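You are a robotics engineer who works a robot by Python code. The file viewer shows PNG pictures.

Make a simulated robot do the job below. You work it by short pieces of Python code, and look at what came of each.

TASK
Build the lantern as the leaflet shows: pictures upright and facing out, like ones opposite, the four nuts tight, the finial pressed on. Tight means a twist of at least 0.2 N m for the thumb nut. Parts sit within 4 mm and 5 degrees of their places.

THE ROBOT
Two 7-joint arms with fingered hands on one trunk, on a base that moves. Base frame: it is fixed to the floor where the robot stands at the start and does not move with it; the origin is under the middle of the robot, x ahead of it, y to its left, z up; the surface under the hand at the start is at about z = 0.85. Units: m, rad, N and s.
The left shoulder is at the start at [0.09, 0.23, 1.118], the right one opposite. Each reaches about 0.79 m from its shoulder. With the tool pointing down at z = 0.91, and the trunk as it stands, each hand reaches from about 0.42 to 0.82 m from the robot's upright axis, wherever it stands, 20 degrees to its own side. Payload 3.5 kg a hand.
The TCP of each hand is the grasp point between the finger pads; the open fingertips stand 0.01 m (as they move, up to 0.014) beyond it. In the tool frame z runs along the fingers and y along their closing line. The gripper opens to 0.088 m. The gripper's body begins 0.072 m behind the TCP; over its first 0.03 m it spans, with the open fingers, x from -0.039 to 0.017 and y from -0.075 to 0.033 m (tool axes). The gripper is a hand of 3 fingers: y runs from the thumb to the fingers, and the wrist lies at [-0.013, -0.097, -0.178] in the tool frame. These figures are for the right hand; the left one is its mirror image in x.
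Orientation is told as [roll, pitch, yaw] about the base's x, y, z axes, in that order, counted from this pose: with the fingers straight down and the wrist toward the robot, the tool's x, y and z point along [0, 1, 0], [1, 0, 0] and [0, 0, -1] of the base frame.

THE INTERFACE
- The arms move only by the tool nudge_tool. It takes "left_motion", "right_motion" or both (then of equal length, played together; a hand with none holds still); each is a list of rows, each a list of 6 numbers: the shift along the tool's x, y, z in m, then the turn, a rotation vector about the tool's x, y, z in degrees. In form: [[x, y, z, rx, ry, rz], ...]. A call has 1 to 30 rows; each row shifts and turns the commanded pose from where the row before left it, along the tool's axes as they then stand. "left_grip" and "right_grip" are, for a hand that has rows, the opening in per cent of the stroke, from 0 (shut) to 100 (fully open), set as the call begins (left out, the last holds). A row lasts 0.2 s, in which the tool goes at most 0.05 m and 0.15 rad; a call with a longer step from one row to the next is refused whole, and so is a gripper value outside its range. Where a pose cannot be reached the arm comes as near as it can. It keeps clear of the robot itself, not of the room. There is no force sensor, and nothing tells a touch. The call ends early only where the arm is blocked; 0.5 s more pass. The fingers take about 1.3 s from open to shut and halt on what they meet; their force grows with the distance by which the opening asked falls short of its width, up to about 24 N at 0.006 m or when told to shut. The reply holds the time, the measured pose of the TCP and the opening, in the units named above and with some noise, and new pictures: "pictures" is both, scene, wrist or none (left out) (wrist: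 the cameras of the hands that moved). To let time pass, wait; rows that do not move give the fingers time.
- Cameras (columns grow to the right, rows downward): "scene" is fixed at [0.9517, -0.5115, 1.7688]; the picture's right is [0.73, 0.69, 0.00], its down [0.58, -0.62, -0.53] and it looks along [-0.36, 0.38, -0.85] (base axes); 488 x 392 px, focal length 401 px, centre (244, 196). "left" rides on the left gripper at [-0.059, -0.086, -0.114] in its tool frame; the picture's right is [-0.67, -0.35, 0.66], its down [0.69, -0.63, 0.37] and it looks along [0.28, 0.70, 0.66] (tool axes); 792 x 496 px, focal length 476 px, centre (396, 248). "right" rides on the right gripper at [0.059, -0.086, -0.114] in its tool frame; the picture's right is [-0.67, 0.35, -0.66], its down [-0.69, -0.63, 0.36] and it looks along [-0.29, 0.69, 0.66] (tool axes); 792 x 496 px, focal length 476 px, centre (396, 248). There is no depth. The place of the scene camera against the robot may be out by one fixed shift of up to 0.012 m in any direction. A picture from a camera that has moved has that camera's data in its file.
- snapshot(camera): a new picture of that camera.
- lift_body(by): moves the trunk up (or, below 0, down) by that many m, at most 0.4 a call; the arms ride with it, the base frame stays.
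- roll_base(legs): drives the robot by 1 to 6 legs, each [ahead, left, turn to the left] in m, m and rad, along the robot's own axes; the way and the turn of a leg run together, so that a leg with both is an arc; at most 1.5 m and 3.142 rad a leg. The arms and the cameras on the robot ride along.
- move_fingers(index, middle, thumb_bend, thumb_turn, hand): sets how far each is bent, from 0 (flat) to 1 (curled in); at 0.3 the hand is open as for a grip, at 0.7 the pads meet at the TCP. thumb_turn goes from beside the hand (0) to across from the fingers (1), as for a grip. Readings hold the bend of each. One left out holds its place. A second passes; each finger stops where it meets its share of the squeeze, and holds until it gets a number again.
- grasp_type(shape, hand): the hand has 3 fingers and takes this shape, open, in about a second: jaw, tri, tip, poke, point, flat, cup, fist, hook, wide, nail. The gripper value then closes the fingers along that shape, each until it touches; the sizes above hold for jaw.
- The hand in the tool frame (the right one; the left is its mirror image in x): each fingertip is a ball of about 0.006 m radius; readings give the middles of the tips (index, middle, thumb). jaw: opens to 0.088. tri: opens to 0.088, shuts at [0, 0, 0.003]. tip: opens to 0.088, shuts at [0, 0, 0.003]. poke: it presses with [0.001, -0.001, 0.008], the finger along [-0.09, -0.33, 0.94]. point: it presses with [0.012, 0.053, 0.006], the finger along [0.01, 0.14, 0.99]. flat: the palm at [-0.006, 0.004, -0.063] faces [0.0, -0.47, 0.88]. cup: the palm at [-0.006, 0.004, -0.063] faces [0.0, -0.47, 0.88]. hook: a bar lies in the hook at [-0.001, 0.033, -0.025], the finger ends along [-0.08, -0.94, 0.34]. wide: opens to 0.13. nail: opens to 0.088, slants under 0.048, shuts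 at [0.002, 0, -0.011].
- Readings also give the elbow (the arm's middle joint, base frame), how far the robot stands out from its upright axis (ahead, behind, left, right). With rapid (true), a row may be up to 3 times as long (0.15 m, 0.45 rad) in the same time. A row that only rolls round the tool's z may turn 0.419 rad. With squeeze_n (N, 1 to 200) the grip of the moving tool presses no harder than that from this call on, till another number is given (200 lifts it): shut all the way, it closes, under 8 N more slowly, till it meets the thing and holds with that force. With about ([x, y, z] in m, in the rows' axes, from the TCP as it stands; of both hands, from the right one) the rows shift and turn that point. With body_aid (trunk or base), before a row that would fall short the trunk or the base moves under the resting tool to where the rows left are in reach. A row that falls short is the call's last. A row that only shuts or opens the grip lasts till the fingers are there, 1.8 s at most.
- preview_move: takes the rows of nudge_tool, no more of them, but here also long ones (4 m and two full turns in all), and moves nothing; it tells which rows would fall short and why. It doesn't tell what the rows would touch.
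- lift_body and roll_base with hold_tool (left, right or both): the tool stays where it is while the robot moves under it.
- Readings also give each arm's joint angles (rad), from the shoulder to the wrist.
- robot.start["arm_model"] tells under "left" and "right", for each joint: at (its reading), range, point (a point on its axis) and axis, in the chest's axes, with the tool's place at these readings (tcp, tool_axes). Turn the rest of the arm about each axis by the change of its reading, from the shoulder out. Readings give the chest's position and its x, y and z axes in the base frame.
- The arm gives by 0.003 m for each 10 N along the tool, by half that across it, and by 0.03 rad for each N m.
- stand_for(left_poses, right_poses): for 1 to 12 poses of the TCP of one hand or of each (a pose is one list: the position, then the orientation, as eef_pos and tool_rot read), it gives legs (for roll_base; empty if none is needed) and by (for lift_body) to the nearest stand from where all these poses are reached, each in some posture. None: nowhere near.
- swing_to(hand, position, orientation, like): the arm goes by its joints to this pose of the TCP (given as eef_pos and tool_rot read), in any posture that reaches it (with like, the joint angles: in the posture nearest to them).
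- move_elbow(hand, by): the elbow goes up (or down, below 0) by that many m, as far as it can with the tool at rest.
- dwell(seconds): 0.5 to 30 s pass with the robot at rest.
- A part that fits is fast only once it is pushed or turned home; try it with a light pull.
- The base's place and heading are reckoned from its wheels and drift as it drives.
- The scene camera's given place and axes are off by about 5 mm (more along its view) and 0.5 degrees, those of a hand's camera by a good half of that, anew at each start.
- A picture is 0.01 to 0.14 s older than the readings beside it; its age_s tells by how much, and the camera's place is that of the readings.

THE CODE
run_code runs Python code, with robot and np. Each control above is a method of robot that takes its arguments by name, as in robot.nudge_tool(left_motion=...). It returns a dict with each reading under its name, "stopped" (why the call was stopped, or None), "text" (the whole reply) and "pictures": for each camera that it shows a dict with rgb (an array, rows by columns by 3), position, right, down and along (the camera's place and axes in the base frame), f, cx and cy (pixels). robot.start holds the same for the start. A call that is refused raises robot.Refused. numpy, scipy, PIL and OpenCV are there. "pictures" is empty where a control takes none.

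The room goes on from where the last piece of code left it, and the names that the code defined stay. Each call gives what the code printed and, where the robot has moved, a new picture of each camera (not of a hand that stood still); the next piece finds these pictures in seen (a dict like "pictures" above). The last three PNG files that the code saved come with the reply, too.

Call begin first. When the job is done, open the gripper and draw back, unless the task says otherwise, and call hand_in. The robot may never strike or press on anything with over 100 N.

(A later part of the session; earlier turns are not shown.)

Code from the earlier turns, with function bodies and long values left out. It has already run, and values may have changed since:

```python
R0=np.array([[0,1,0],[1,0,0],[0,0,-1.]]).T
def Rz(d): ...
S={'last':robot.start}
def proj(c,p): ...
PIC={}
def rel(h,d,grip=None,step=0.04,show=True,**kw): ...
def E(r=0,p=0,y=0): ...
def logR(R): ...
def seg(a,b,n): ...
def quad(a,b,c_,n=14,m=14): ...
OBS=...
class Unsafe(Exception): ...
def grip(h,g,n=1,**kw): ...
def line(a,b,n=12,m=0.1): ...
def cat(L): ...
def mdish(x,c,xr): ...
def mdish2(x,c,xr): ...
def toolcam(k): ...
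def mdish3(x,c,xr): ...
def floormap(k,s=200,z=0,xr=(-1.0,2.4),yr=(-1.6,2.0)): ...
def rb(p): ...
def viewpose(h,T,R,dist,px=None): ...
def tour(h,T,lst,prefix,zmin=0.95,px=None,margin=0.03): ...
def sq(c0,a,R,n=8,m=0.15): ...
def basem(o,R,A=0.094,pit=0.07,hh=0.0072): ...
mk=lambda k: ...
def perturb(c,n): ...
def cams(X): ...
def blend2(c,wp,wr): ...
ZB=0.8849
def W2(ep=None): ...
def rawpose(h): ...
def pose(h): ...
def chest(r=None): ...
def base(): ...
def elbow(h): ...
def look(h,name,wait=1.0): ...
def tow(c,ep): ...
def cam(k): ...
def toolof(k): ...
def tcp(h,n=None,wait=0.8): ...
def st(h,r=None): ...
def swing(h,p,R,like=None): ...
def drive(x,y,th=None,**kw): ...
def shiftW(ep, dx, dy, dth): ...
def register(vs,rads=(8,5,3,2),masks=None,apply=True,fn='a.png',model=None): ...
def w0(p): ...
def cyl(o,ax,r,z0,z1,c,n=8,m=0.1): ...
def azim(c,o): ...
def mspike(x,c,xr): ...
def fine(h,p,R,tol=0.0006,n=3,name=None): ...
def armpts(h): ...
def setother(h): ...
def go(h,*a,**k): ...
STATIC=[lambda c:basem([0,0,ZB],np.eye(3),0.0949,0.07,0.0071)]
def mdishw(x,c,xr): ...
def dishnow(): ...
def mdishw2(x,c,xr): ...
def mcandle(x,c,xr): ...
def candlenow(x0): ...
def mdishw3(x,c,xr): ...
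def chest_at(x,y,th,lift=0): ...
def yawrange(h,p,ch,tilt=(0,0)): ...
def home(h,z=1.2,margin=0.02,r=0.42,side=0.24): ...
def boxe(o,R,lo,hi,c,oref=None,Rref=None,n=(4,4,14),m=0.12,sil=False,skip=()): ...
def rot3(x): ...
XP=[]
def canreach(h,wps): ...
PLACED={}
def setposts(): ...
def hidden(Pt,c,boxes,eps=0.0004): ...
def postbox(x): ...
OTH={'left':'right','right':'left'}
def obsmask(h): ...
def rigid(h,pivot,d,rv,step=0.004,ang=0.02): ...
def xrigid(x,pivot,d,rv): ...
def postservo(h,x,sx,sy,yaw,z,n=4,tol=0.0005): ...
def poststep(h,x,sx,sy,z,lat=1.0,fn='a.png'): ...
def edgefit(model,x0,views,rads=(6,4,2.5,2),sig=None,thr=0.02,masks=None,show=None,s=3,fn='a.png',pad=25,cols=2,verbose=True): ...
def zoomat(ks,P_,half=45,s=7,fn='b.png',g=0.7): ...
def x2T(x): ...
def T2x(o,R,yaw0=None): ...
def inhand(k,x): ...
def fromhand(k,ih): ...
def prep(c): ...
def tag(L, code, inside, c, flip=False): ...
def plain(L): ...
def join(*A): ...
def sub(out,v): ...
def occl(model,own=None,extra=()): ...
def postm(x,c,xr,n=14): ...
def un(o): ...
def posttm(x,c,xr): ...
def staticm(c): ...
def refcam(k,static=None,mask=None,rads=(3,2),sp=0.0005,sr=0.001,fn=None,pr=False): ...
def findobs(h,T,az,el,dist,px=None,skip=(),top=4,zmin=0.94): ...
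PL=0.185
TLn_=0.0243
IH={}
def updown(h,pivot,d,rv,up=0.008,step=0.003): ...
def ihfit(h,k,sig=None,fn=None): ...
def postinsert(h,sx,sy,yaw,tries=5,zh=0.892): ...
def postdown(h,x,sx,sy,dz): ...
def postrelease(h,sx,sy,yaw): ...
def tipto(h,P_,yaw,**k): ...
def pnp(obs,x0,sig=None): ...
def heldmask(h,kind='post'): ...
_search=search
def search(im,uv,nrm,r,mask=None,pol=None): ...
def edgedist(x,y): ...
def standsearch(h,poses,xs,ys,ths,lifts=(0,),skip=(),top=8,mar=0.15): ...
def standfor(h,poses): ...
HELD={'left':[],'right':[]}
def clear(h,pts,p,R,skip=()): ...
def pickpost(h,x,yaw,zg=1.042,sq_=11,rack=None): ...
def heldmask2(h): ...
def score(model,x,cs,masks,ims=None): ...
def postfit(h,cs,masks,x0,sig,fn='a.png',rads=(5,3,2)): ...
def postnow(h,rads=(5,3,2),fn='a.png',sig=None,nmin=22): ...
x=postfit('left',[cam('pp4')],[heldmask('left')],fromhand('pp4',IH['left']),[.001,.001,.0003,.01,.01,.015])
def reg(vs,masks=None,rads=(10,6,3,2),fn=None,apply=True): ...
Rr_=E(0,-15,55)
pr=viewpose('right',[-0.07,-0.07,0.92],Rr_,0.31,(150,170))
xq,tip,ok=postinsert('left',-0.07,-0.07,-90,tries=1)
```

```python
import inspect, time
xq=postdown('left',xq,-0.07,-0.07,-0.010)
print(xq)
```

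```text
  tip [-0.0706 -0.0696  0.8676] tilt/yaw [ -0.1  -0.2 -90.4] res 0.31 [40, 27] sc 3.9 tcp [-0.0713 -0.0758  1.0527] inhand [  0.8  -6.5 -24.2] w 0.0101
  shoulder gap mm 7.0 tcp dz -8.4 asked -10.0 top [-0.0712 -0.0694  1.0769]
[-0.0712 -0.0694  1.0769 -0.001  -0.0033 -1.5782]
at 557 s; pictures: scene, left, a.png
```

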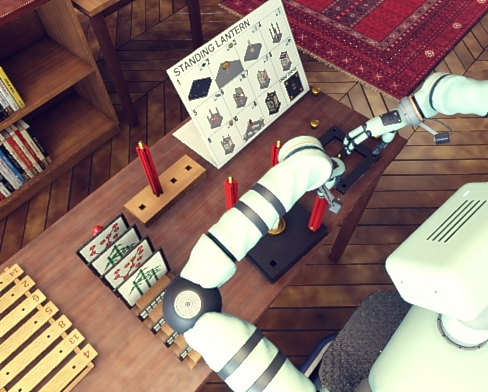

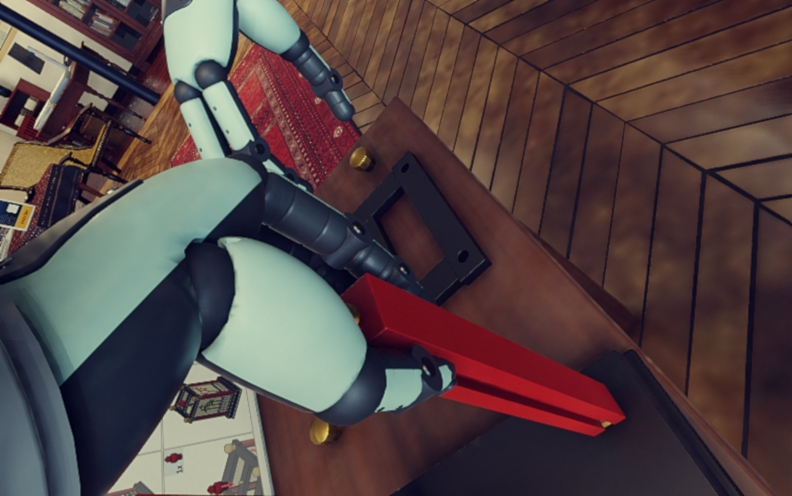

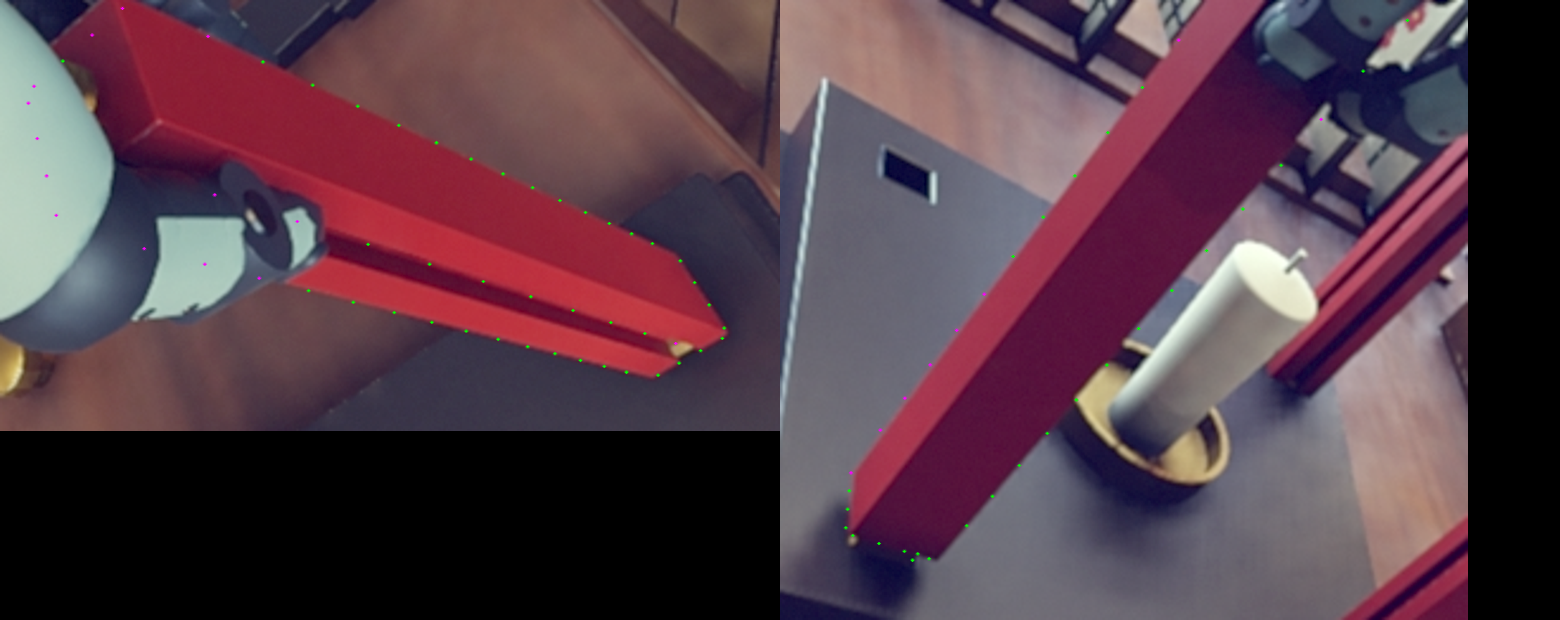

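```python
xq=postdown('left',xq,-0.07,-0.07,-(xq[2]-PL-ZB)-0.003)
xq=postdown('left',xq,-0.07,-0.07,-0.002)
xq2=postdown('left',xq,-0.07,-0.07,0.008)
```

```text
tip [-0.0699 -0.0695  0.8611] tilt/yaw [ -0.1  -0.  -93. ] res 0.32 [39, 33] sc 4.4 tcp [-0.0696 -0.0747  1.0449] inhand [  0.3  -5.8 -25.4] w 0.0099
  shoulder gap mm 0.5 tcp dz -7.8 asked -10.0 top [-0.0701 -0.069   1.0704]
  tip [-0.0707 -0.0692  0.8616] tilt/yaw [  0.5   0.4 -90.6] res 0.31 [37, 32] sc 3.8 tcp [-0.0693 -0.076   1.0439] inhand [  0.7  -5.1 -27. ] w 0.0099
  shoulder gap mm 1.0 tcp dz -1.0 asked -2.0 top [-0.0692 -0.0709  1.0709]
  tip [-0.0702 -0.0695  0.8644] tilt/yaw [  0.   -0.3 -90.8] res 0.41 [40, 31] sc 3.7 tcp [-0.0711 -0.075   1.0478] inhand [  0.3  -5.5 -25.8] w 0.0103
  shoulder gap mm 3.8 tcp dz 4.0 asked 8.0 top [-0.0714 -0.0696  1.0737]
at 564 s; pictures: scene, left, a.png
```

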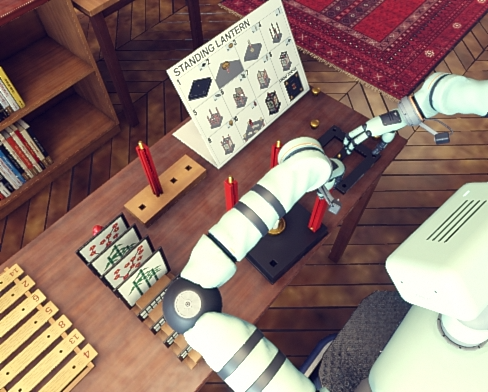

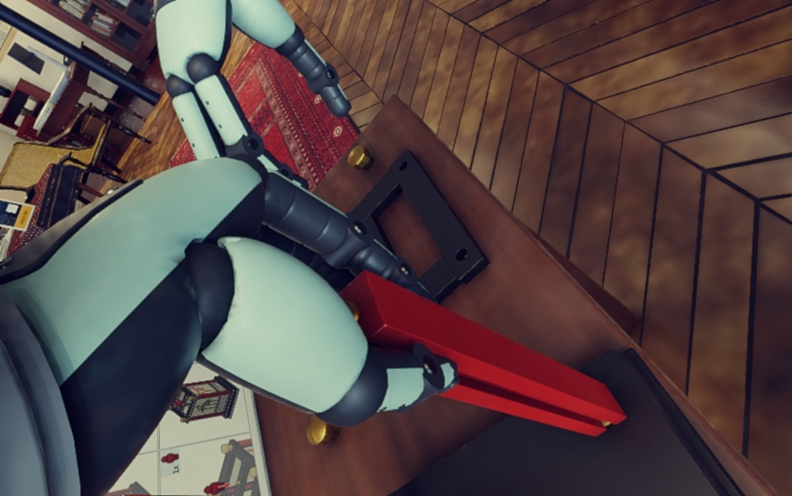

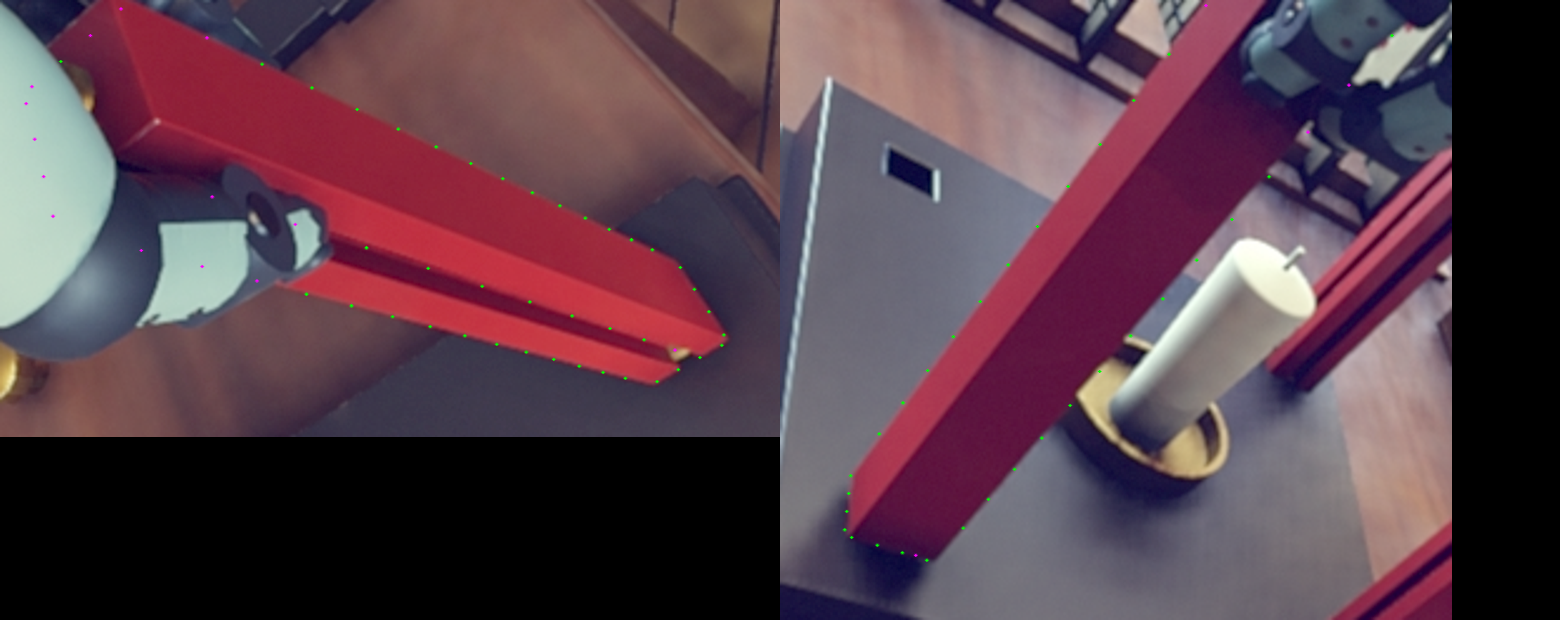

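```python
xq=postdown('left',xq2,-0.07,-0.07,-0.008)
postrelease('left',-0.07,-0.07,-90)
HELD['left']=[]
```

```text
tip [-0.0703 -0.0695  0.8618] tilt/yaw [  0.5   0.  -90.4] res 0.33 [37, 31] sc 3.9 tcp [-0.0695 -0.0765  1.0436] inhand [ -0.1  -5.3 -27.5] w 0.0104
  shoulder gap mm 1.2 tcp dz -4.3 asked -8.0 top [-0.0702 -0.0714  1.0711]
left t 566.9 p [-0.0691 -0.0758  1.0403] rpy [  0.3   0.2 -84.8] w 0.0104 q [ 1.88  0.5  -1.06  1.72  2.08 -1.35  0.44] stop None
   moved mm [ 0.8  0.4 -3.6]
left t 569.4 p [-0.0696 -0.0752  1.04  ] rpy [  0.3   0.3 -84.8] w 0.0559 q [ 1.88  0.5  -1.06  1.72  2.09 -1.35  0.44] stop None
left t 571.8 p [-0.0685 -0.0757  1.1153] rpy [  0.3   0.3 -84.8] w 0.0564 q [ 2.02  0.51 -1.    1.59  2.28 -1.46  0.43] stop None
   moved mm [ 1.  -0.5 75.3]
fit [-0.0697 -0.07    1.0705  0.0014  0.0016 -1.6054] sd [0.1  0.12 0.23 1.08 0.91 6.64] n [49, 33] med res 0.32
top [-0.0697 -0.07    1.0705] tilt/yaw [  0.08   0.09 -91.99]
at 573 s; pictures: scene, left, a.png
```

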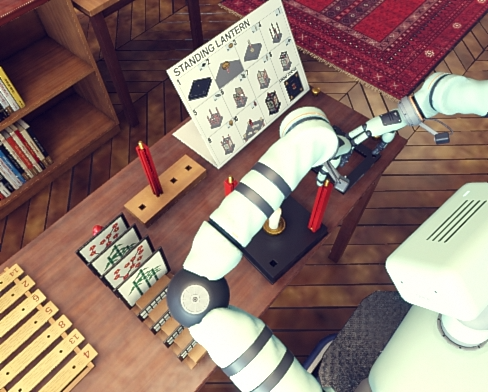

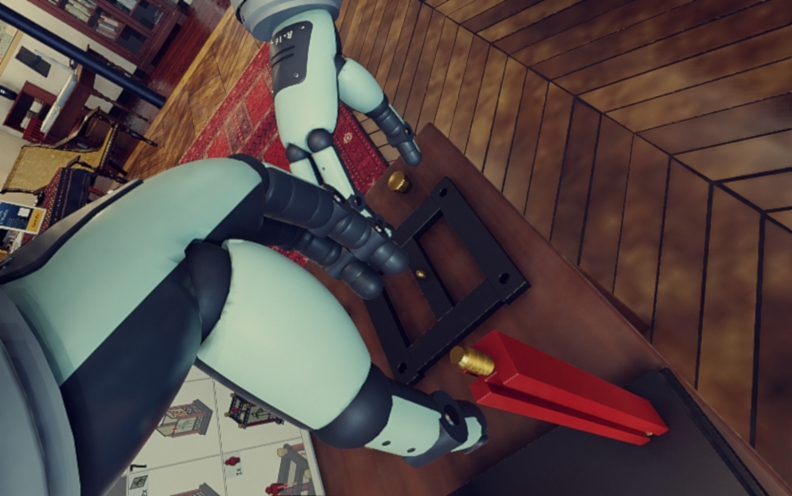

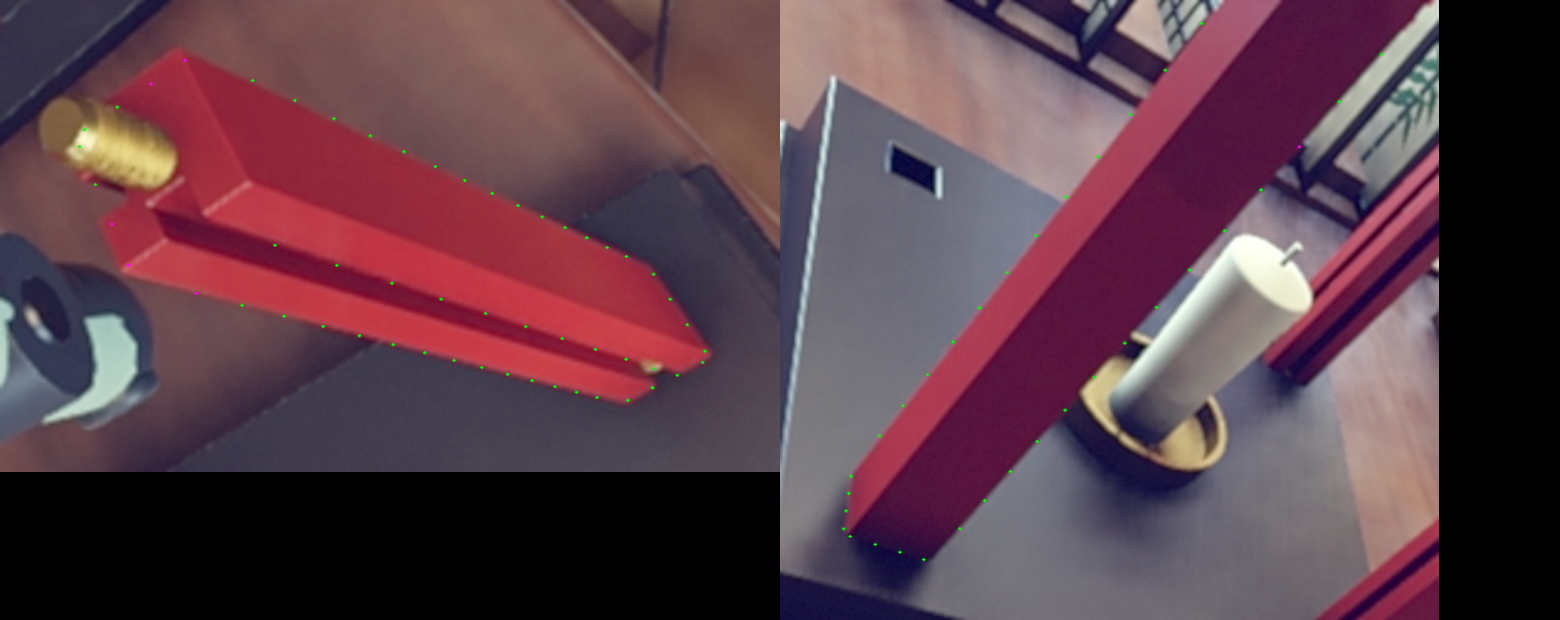

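```python
for stand in [(-0.40,0.08,7),(-0.40,0.0,7),(-0.41,-0.1,7),(-0.42,-0.2,7),(-0.42,0.2,7),(-0.44,0.3,7),(-0.47,0.016,7),(-0.5,-0.15,7),(-0.5,0.3,7)]:
    ch=chest_at(*stand,0)
    print(stand,round(edgedist(*stand[:2]),2),[(h,yawrange(h,[0.275,0.154,1.045],ch),yawrange(h,[-0.07,0.07,1.06],ch)) for h in ['left','right']])
```

```text
(-0.4, 0.08, 7) 0.27 [('left', [-60, 40], [-140, 40]), ('right', [-30, 70], None)]
(-0.4, 0.0, 7) 0.28 [('left', [-60, 60], [-120, 40]), ('right', [0, 50], [-30, 150])]
(-0.41, -0.1, 7) 0.3 [('left', [-50, 70], None), ('right', None, [-30, 160])]
(-0.42, -0.2, 7) 0.33 [('left', [-30, 60], [-80, -20]), ('right', None, [-30, 160])]
(-0.42, 0.2, 7) 0.28 [('left', None, [-150, 40]), ('right', [-60, 80], None)]
(-0.44, 0.3, 7) 0.29 [('left', None, [-140, 30]), ('right', [-70, 70], None)]
(-0.47, 0.016, 7) 0.35 [('left', None, [-120, 60]), ('right', None, [-50, 140])]
(-0.5, -0.15, 7) 0.4 [('left', None, [-90, 90]), ('right', None, [-40, 150])]
(-0.5, 0.3, 7) 0.34 [('left', None, [-110, 20]), ('right', [-30, 30], [-50, 80])]
at 573 s; pictures: none, as the robot has not moved
```

```python
st('right');st('left')
p,R=pose('right');go('right',p+[-0.02,-0.04,0.06],R)
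home('right');home('left')
```

```text
right t 572.8 p [-0.0488 -0.2261  1.0366] rpy [ -0.2 -15.1  55.2] w 0.0538 q [ 1.99  2.22 -1.65  2.35  2.47 -0.84 -0.29] stop None
left t 572.8 p [-0.0684 -0.0758  1.1152] rpy [  0.3   0.3 -84.8] w 0.0564 q [ 2.02  0.51 -1.    1.59  2.28 -1.46  0.43] stop None
right t 573.9 p [-0.0703 -0.2663  1.0969] rpy [ -0.3 -14.8  55.1] w 0.0538 q [ 2.08  2.32 -1.51  2.24  2.71 -1.18 -0.21] stop None
   err mm [-1.5 -0.2  0.3] deg [-0.2  0.1 -0.1] clear (0.105, 'palm', 'other')
right t 576.6 p [-0.0234 -0.1685  1.1972] rpy [ 0.1 -0.2  7.1] w 0.0538 q [ 2.23  1.6  -1.14  2.07  2.44 -2.02  1.69] stop None
left t 581.4 p [-0.0786  0.3048  1.1993] rpy [-0.6  0.   6.7] w 0.0564 q [ 2.36  1.6  -1.29  2.06  2.43 -1.96  1.65] stop None
at 581 s; pictures: scene, right, left
```

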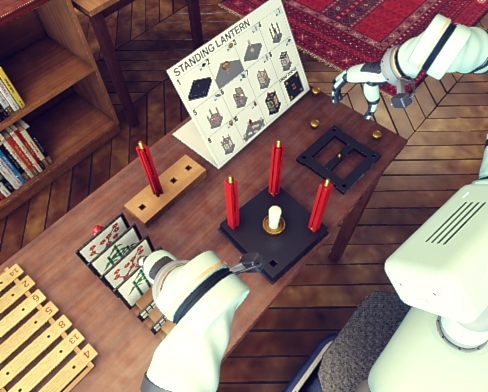

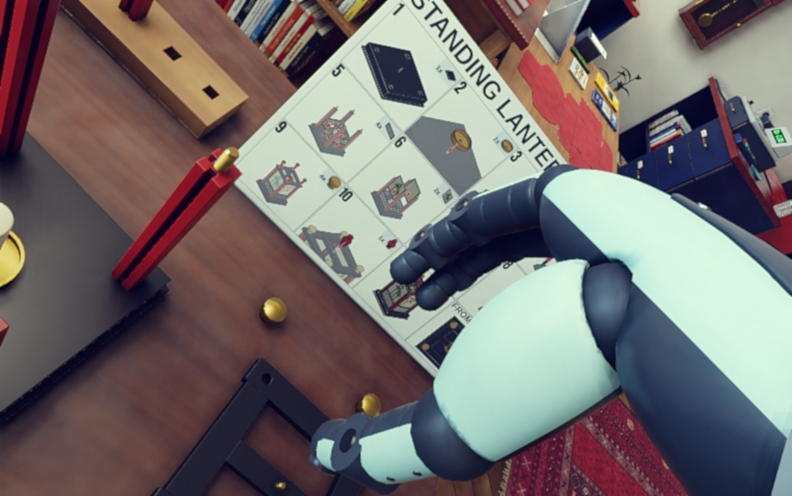

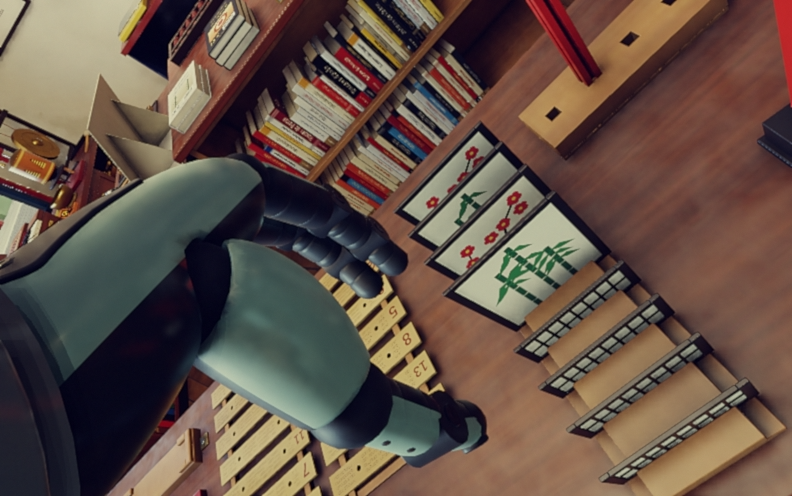

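```python
drive(-0.40,0.08,7)
b=base();R=E(0,0,7);p=viewpose('left',[0,0,0.9],R,0.40,(640,200));print(p)
go('left',[p[0],p[1],max(p[2],1.17)],R)
look('left','r1');reg(['r1'],fn='b.png');print(base())
```

```text
base [-0.3994  0.0842] 7.0 [0.482, 0.249, 0.544, 0.544] None epoch 4
[-0.1314  0.0887  1.1268]
Traceback (most recent call last):
  File "code107", line 3, in <module>
    go('left',[p[0],p[1],max(p[2],1.17)],R)
    ~~^^^^^^^^^^^^^^^^^^^^^^^^^^^^^^^^^^^^^
  File "code56", line 21, in go
    setother(h);return _go(h,*a,**k)
                       ~~~^^^^^^^^^^
  File "code18", line 72, in go
    if 'every row is in reach' not in r['text']: raise Unsafe(r['text'].split('\n')[0])
                                                 ^^^^^^^^^^^^^^^^^^^^^^^^^^^^^^^^^^^^^^
Unsafe: left hand would fall short: row 1 (row 1: the arm would meet the robot's body; short by 0.118 m and 0.0 rad; the last pose is in reach with the trunk moved by 0.1 m; with body_aid the robot looks for a place from which the rows are in reach)
at 583 s; pictures: scene, right, left
```

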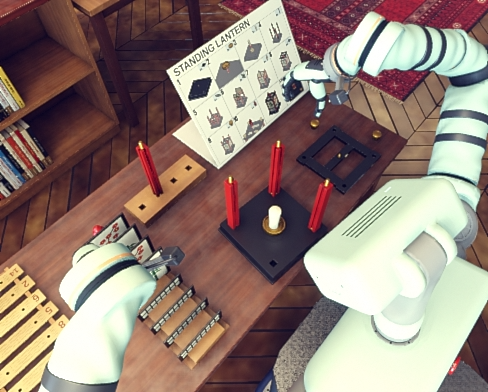

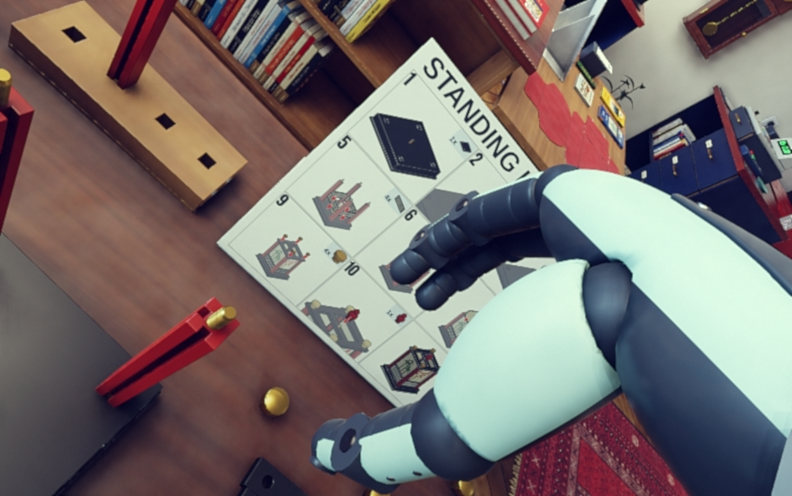

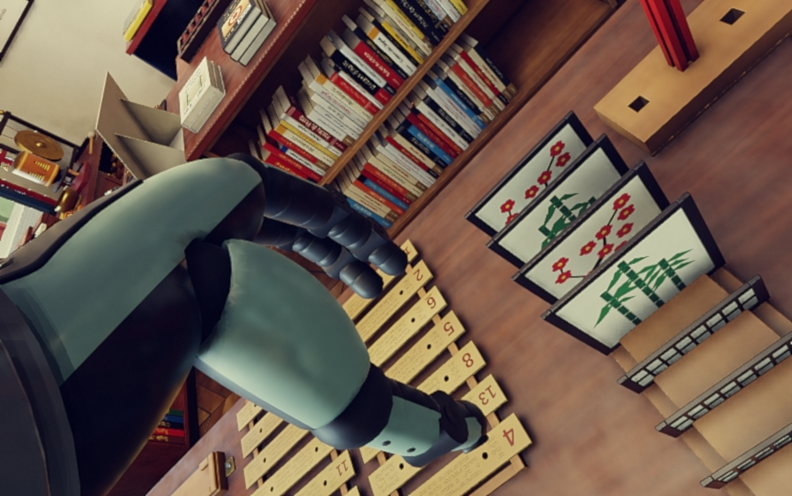

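```python
R=E(0,0,-60);p=viewpose('left',[0,0,0.9],R,0.42,(640,200));print(p)
go('left',[p[0],p[1],max(p[2],1.17)],R)
look('left','r1');reg(['r1'],fn='b.png');print(base())
```

```text
[0.0272 0.1656 1.1438]
left t 586.7 p [0.029  0.1636 1.1687] rpy [  0.2   0.1 -59.8] w 0.0564 q [ 2.04  1.05 -1.01  1.81  2.41 -1.54  0.65] stop None
   err mm [ 1.8 -2.  -1.3] deg [ 0.2 -0.2  0.2] clear (0.158, 'palm', 'lantern')
fit [0.0001 0.0027 0.0006 0.0022] sd [0.06 0.08 0.17 0.66] n [224] med res 0.31
[-0.3996  0.0821  0.1204]
at 588 s; pictures: scene, left, b.png
```

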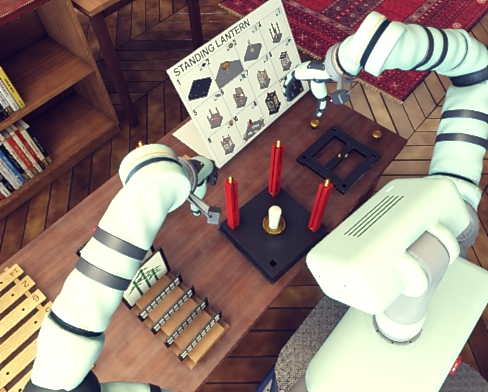

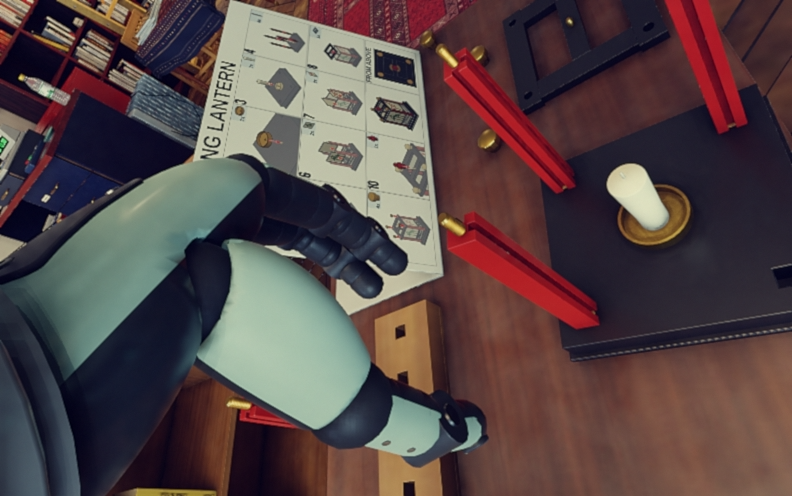

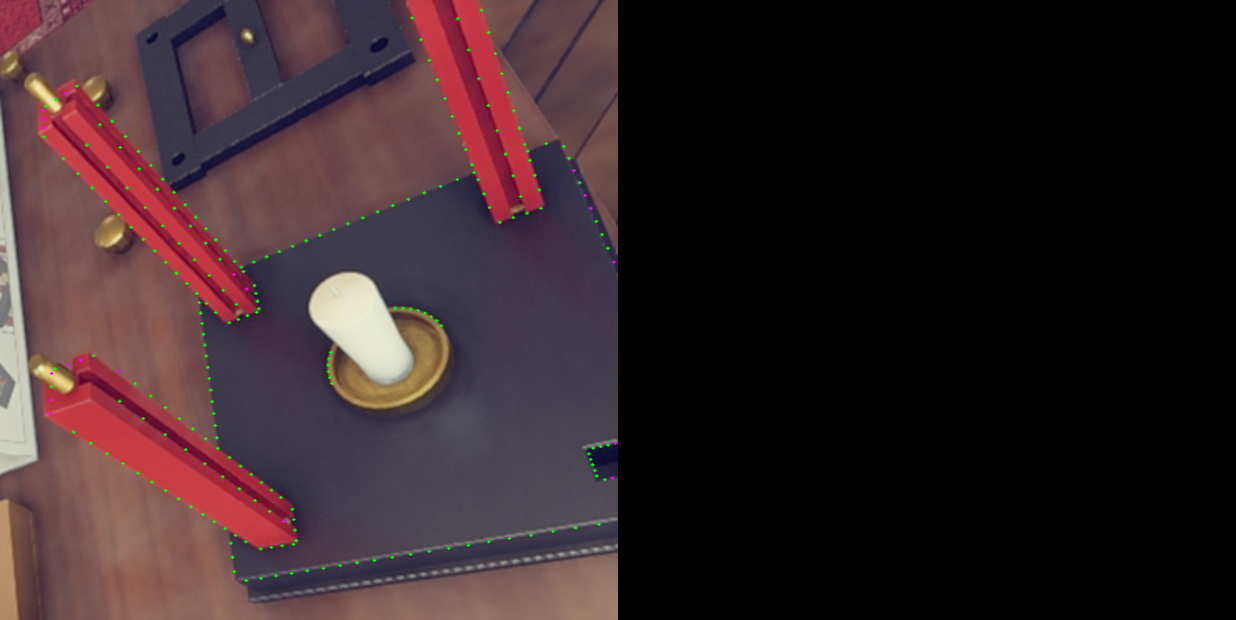

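```python
print(XP[2])
go('left',[0.15,0.16,1.16],E(0,0,0),show=False)
pickpost('left',XP[2],6.4,rack=2)
```

```text
[ 0.2752  0.1543  1.0693  0.0002 -0.001   0.1117]
left t 592.6 p [0.2778 0.1516 1.12  ] rpy [0.1 0.1 6.3] w 0.0561 q [ 2.18  0.41 -1.43  0.71  1.95 -1.59  1.26] stop None
   err mm [ 1.5 -1.   2. ] deg [ 0.1  0.1 -0.1] clear (0.082, 'palm', 'posts')
  post seen [0.2756 0.1522 1.0692] shift [-1.6 -0.7  0. ] [52]
  post seen [0.2764 0.1541 1.0691] shift [ 2.6 -0.3  0. ] [45]
  in hand before closing [  2.3  -1.4 -26.3]
left t 601.1 p [0.2775 0.152  1.043 ] rpy [0.1 0.2 6.3] w 0.0098 q [ 2.06  0.46 -1.5   0.93  1.82 -1.44  1.37] stop None
[[-0.0037, 0.0075, 0.004], [0.0092, 0.008, 0.0023], [0.0002, -0.0153, 0.0032]] 0.0087
at 602 s; pictures: scene, left
```

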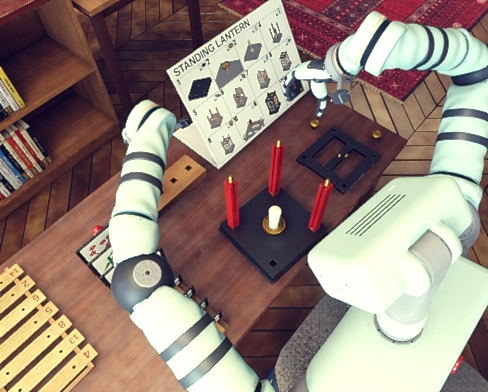

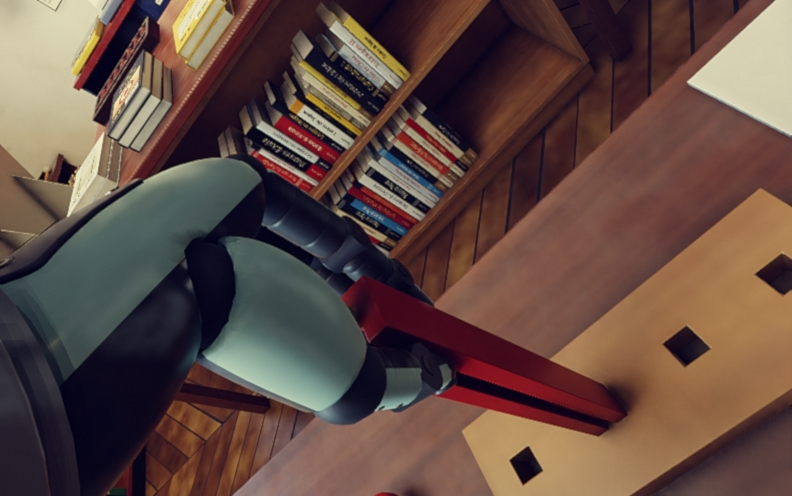

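```python
rel('left',[0,0,0.04],step=0.005)
rel('left',[0,0,0.05],step=0.012,show=False)
HELD['left']=[(np.array([0,0,-0.045]),np.array([0,0,0.185]),0.012)]
print(S['last']['left_fingertips'],S['last']['left_grip_width'])
go('left',[0.10,0.155,1.14],E(0,0,-30),step=0.02,ang=0.08)
go('left',[0.02,0.165,1.14],E(0,0,-60),step=0.02,ang=0.08)
```

```text
left t 604.1 p [0.2766 0.1512 1.0825] rpy [0.1 0.1 6.2] w 0.0081 q [ 2.12  0.45 -1.45  0.84  1.88 -1.52  1.33] stop None
   moved mm [-0.9 -0.9 39.5]
[[-0.0048, 0.0076, 0.0045], [0.0092, 0.008, 0.0023], [0.0002, -0.0153, 0.0032]] 0.008
left t 608.6 p [0.0997 0.1589 1.1371] rpy [  0.1   0.1 -30. ] w 0.0078 q [ 2.12  0.98 -1.24  1.75  2.09 -1.48  1.12] stop None
   err mm [-0.3  3.9 -2.9] deg [ 0.1 -0.  -0. ] clear (0.067, 'held', 'panels')
left t 611.6 p [0.0195 0.1632 1.1385] rpy [  0.2  -0.2 -59.8] w 0.0083 q [ 2.    1.1  -1.04  1.93  2.34 -1.44  0.65] stop None
   err mm [-0.5 -1.8 -1.5] deg [-0.1 -0.3  0.2] clear (0.058, 'held', 'strips')
at 612 s; pictures: scene, left
```

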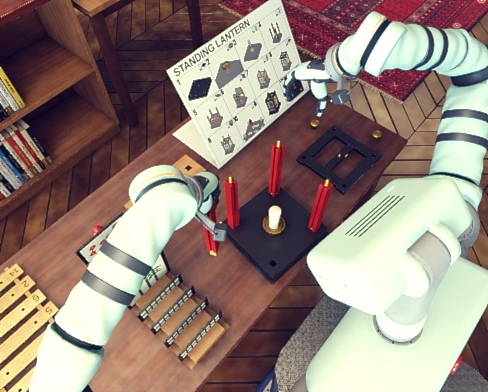

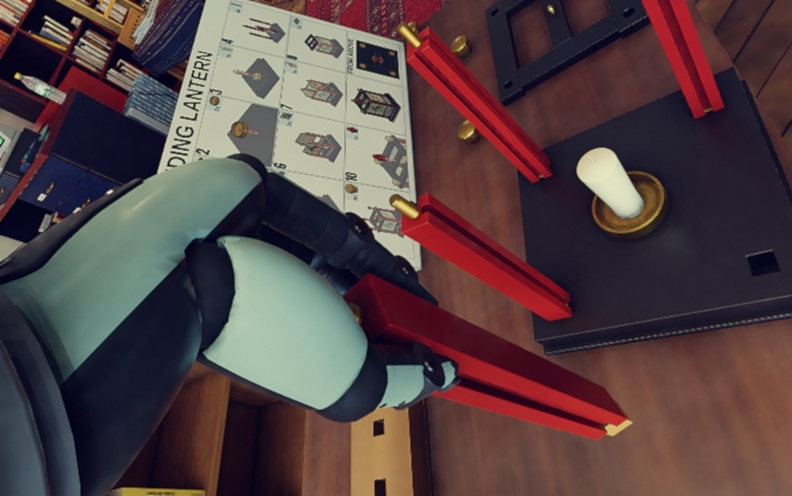

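```python
drive(-0.47,0.016,7)
look('left','r1');x0=fromhand('r1',IH['left']);S['occ']=[postbox(x0)];reg(['r1'],masks=[heldmask('left')],fn='b.png');print(base())
tipto('left',[-0.07,0.07,0.91],-90,step=0.02,ang=0.08)
for az in (-130,-110,-60):
    print(az);res=findobs('right',[-0.07,0.07,0.93],az,35,0.30,top=3)
```

```text
base [-0.4746  0.0201] 6.3 [0.482, 0.252, 0.453, 0.545] None epoch 5
fit [ 0.0004 -0.0012  0.0002  0.0003] sd [0.07 0.08 0.19 0.58] n [202] med res 0.35
[-0.4747  0.0217  0.1091]
left t 616.5 p [-0.0738  0.0673  1.0923] rpy [ -0.1   0.2 -88.6] w 0.0084 q [ 1.83  0.94 -0.95  1.89  2.47 -1.48  0.2 ] stop None
   err mm [-1.5 -1.3 -0.5] deg [0.1 0.2 0.2] clear (0.088, 'held', 'candle')
-130
-110
0.18 [-0.182 -0.079  0.974] [61. 18. 53.] (492, 70) (0.028, 'palm', 'lantern') 0.073
0.05 [-0.166 -0.091  0.965] [49. 15. 58.] (492, 70) (0.021, 'palm', 'lantern') 0.059
-0.15 [-0.148 -0.102  0.959] [36. 13. 63.] (492, 70) (0.013, 'palm', 'lantern') 0.042
-60
0.73 [-0.009 -0.102  0.967] [62. 46. 43.] (152, 170) (0.041, 'palm', 'lantern') 0.04
0.69 [ 0.    -0.096  0.965] [45. 58. -8.] (92, 400) (0.053, 'cam', 'lantern') 0.034
0.47 [-0.002 -0.08   0.972] [67. 49. 28.] (172, 300) (0.042, 'palm', 'lantern') 0.029
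at 616 s; pictures: scene, right, left, b.png
```

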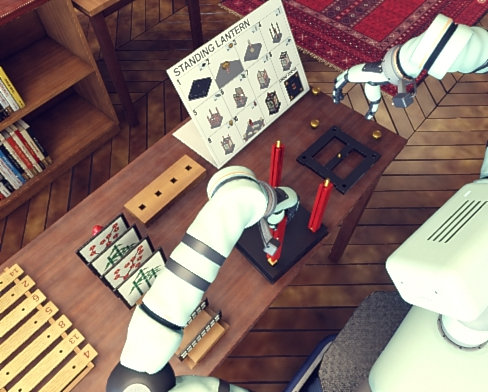

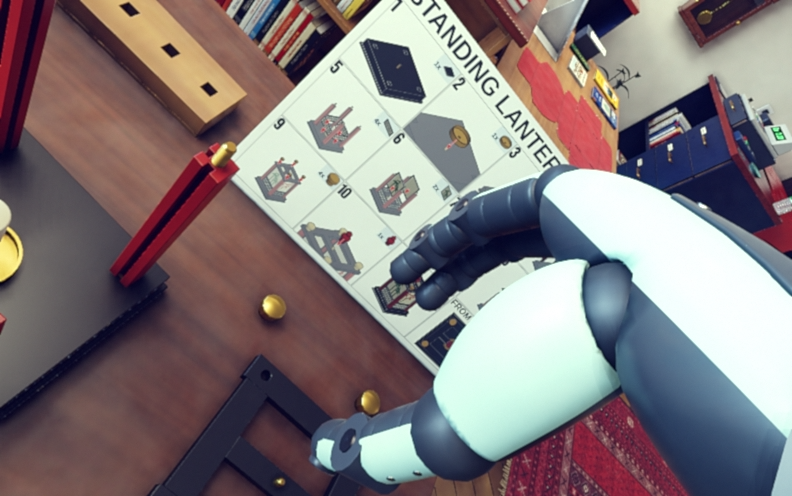

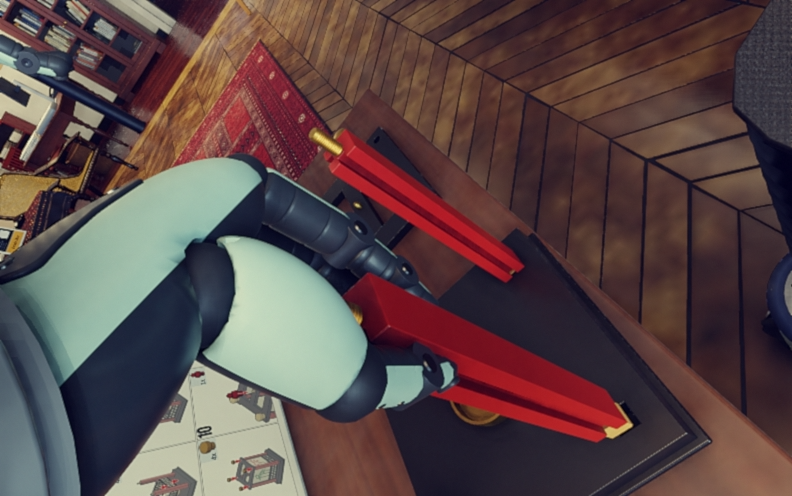

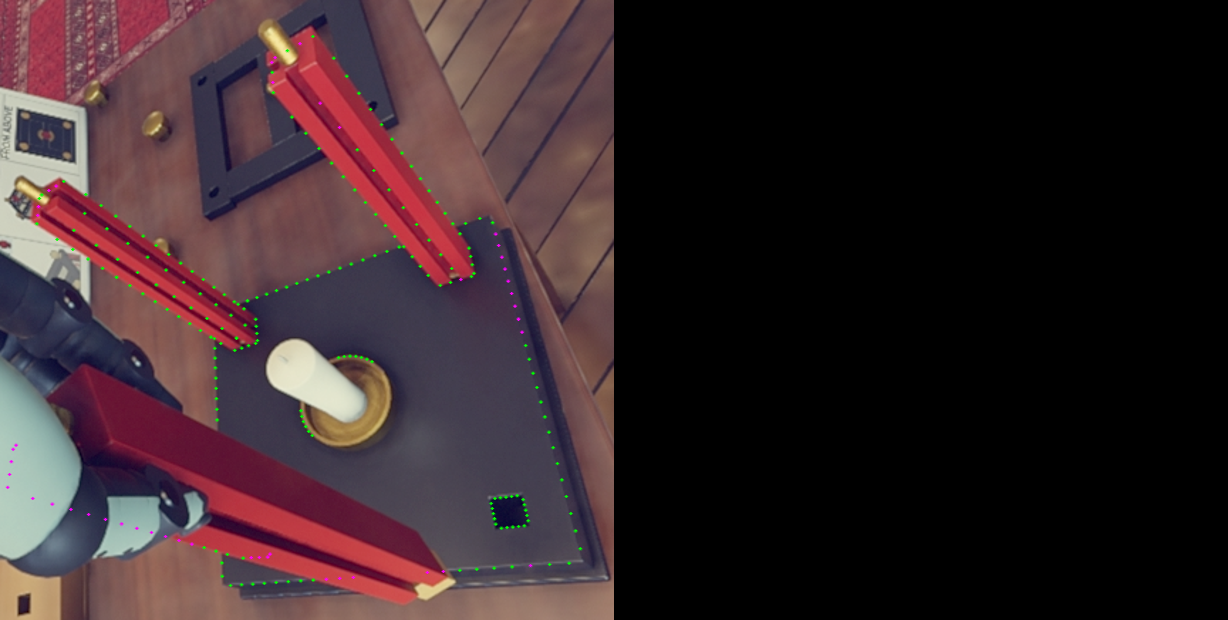

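```python
go('right',[-0.04,-0.24,1.16],E(0,-8,35),show=False)
go('right',[-0.049,-0.20,1.036],E(0,-15,60))
x,tip=postnow('left',sig=[.001,.001,.0005,.02,.02,.02])
```

```text
right t 619.0 p [-0.0517 -0.199   1.0369] rpy [ -0.1 -15.1  60. ] w 0.0542 q [ 1.82  2.13 -1.5   2.35  2.52 -0.78 -0.35] stop None
   err mm [-2.7  1.   0.9] deg [ 0.  -0.1 -0. ] clear (0.122, 'palm', 'lantern')
  tip [-0.0717  0.0759  0.9103] tilt/yaw [  1.2   0.1 -92.5] res 0.28 [56, 33] sc 4.2 tcp [-0.0734  0.0674  1.0934] inhand [  2.   -4.3 -26.2] w 0.0083
at 620 s; pictures: scene, right, a.png
```

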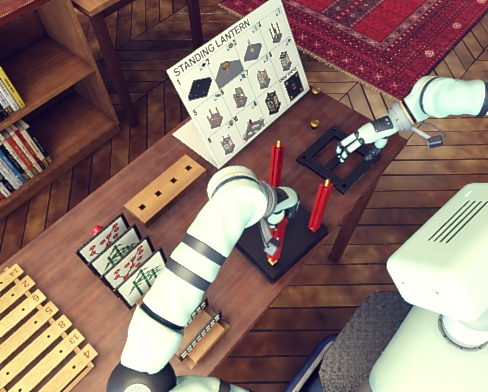

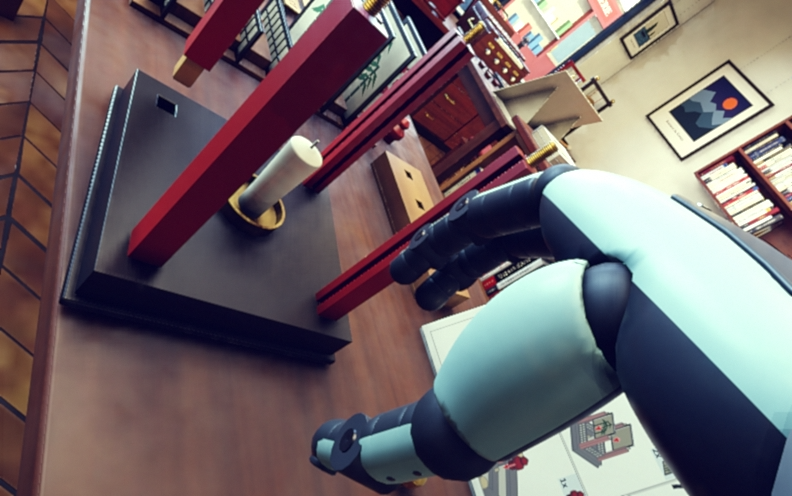

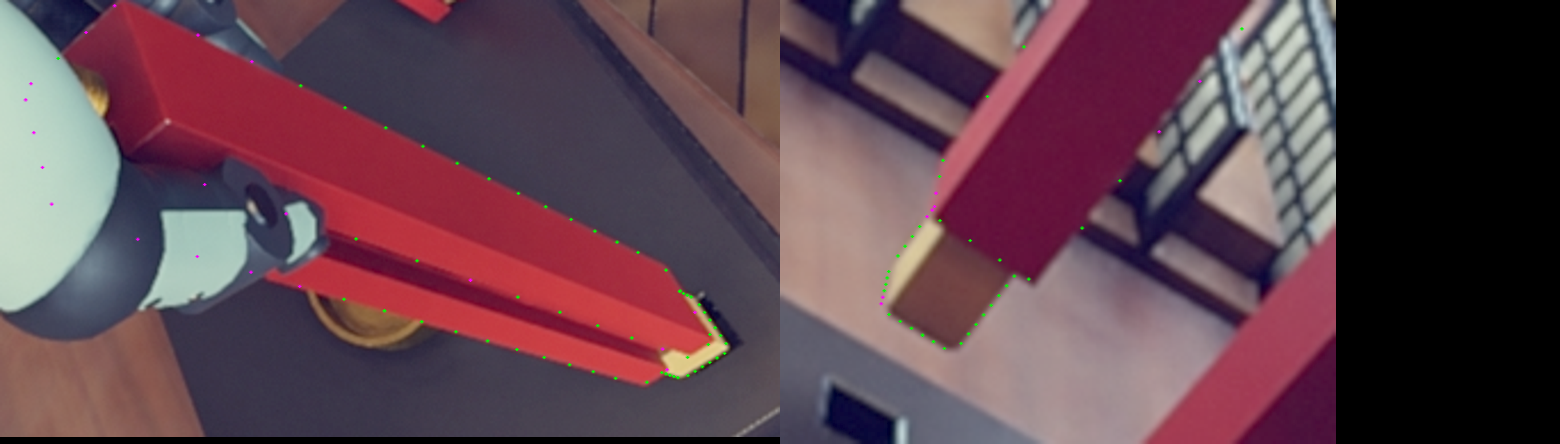

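```python
xq,tip,ok=postinsert('left',-0.07,0.07,-90,tries=2)
```

```text
tip [-0.0716  0.0759  0.9103] tilt/yaw [  1.2   0.1 -92.2] res 0.27 [55, 33] sc 4.0 tcp [-0.0734  0.0674  1.0934] inhand [  2.1  -4.2 -26.1] w 0.0083
  tip [-0.0697  0.0702  0.892 ] tilt/yaw [ -0.6  -0.5 -91.8] res 0.19 [55, 41] sc 5.3 tcp [-0.0714  0.0662  1.075 ] inhand [  0.2  -5.8 -26.3] w 0.0083
  tip [-0.0682  0.0701  0.8921] tilt/yaw [ -0.2  -0.1 -90.3] res 0.21 [51, 42] sc 5.5 tcp [-0.0686  0.0641  1.0753] inhand [  0.6  -6.3 -26.2] w 0.0083
  tip [-0.0706  0.0695  0.8924] tilt/yaw [  0.1   0.1 -89.4] res 0.31 [57, 41] sc 5.2 tcp [-0.0703  0.0639  1.076 ] inhand [  0.5  -5.1 -25.8] w 0.0083
  tip [-0.07    0.0704  0.8782] tilt/yaw [  0.4  -0.2 -91.4] res 0.19 [39, 26] sc 3.8 tcp [-0.0703  0.0624  1.062 ] inhand [  0.1  -6.2 -25.5] w 0.0083
tcp dz -0.0139 asked -0.0134
entered
at 632 s; pictures: scene, left, a.png
```

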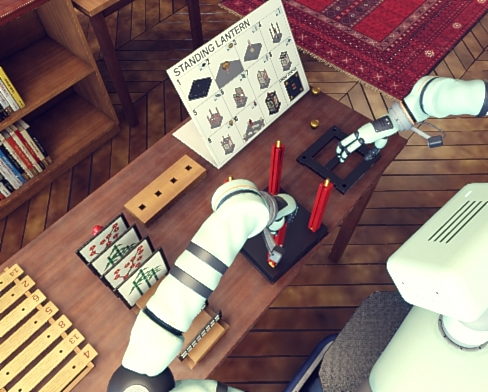

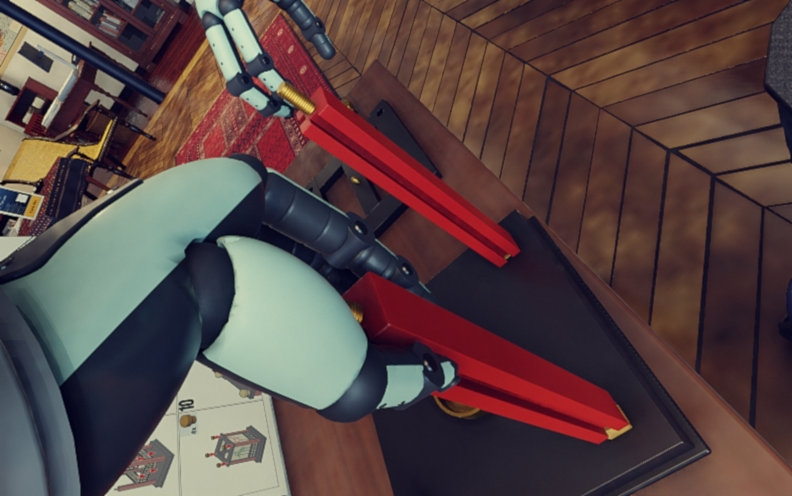

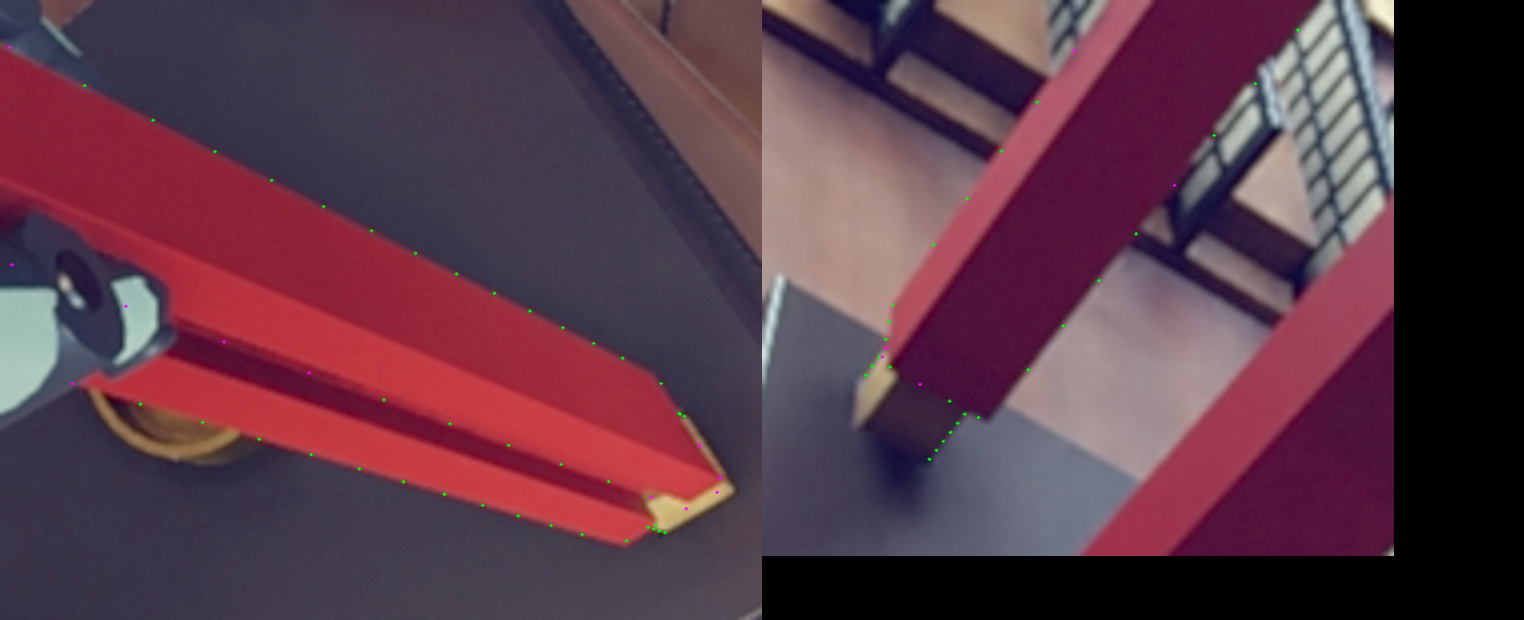

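```python
rel('left',[0,0,-0.018],step=0.002)
grip('left',62,n=3);HELD['left']=[];rel('left',[0,0,0.075],step=0.012)
look('left','pa');look('right','pb',0);x0=np.array([-0.07,0.07,ZB+PL,0,0,np.radians(-90)]);S['occ']=[postbox(x0)]
cs=[refcam('pa',mask=obsmask('left')),refcam('pb',mask=obsmask('right'))]
x4=edgefit(occl(postm,lambda x:[postbox(x)],[postbox(v) for v in PLACED.values()]),x0,cs,rads=(5,3,2),sig=[.003,.003,.003,.02,.02,.02],masks=[obsmask('left'),obsmask('right')],s=4)
print(x4[:3],np.degrees(x4[3:]))
```

```text
left t 634.0 p [-0.0709  0.0622  1.0458] rpy [ -0.2  -0.4 -84.8] w 0.0083 q [ 1.73  0.93 -0.99  1.98  2.29 -1.36  0.25] stop None
   moved mm [ -1.   -0.2 -16.8]
left t 635.9 p [-0.0707  0.0639  1.0434] rpy [ -0.2  -0.4 -84.8] w 0.0539 q [ 1.72  0.94 -0.99  1.99  2.28 -1.36  0.25] stop None
left t 637.7 p [-0.0716  0.063   1.1196] rpy [ -0.2  -0.4 -84.8] w 0.0534 q [ 1.89  0.94 -0.95  1.86  2.49 -1.49  0.28] stop None
   moved mm [-0.9 -0.9 76.2]
fit [-0.07    0.0705  1.071  -0.0016  0.0008 -1.595 ] sd [0.18 0.2  0.31 1.33 1.21 6.5 ] n [48, 16] med res 0.14
[-0.07    0.0705  1.071 ] [ -0.0906   0.0431 -91.386 ]
at 639 s; pictures: scene, left, a.png
```

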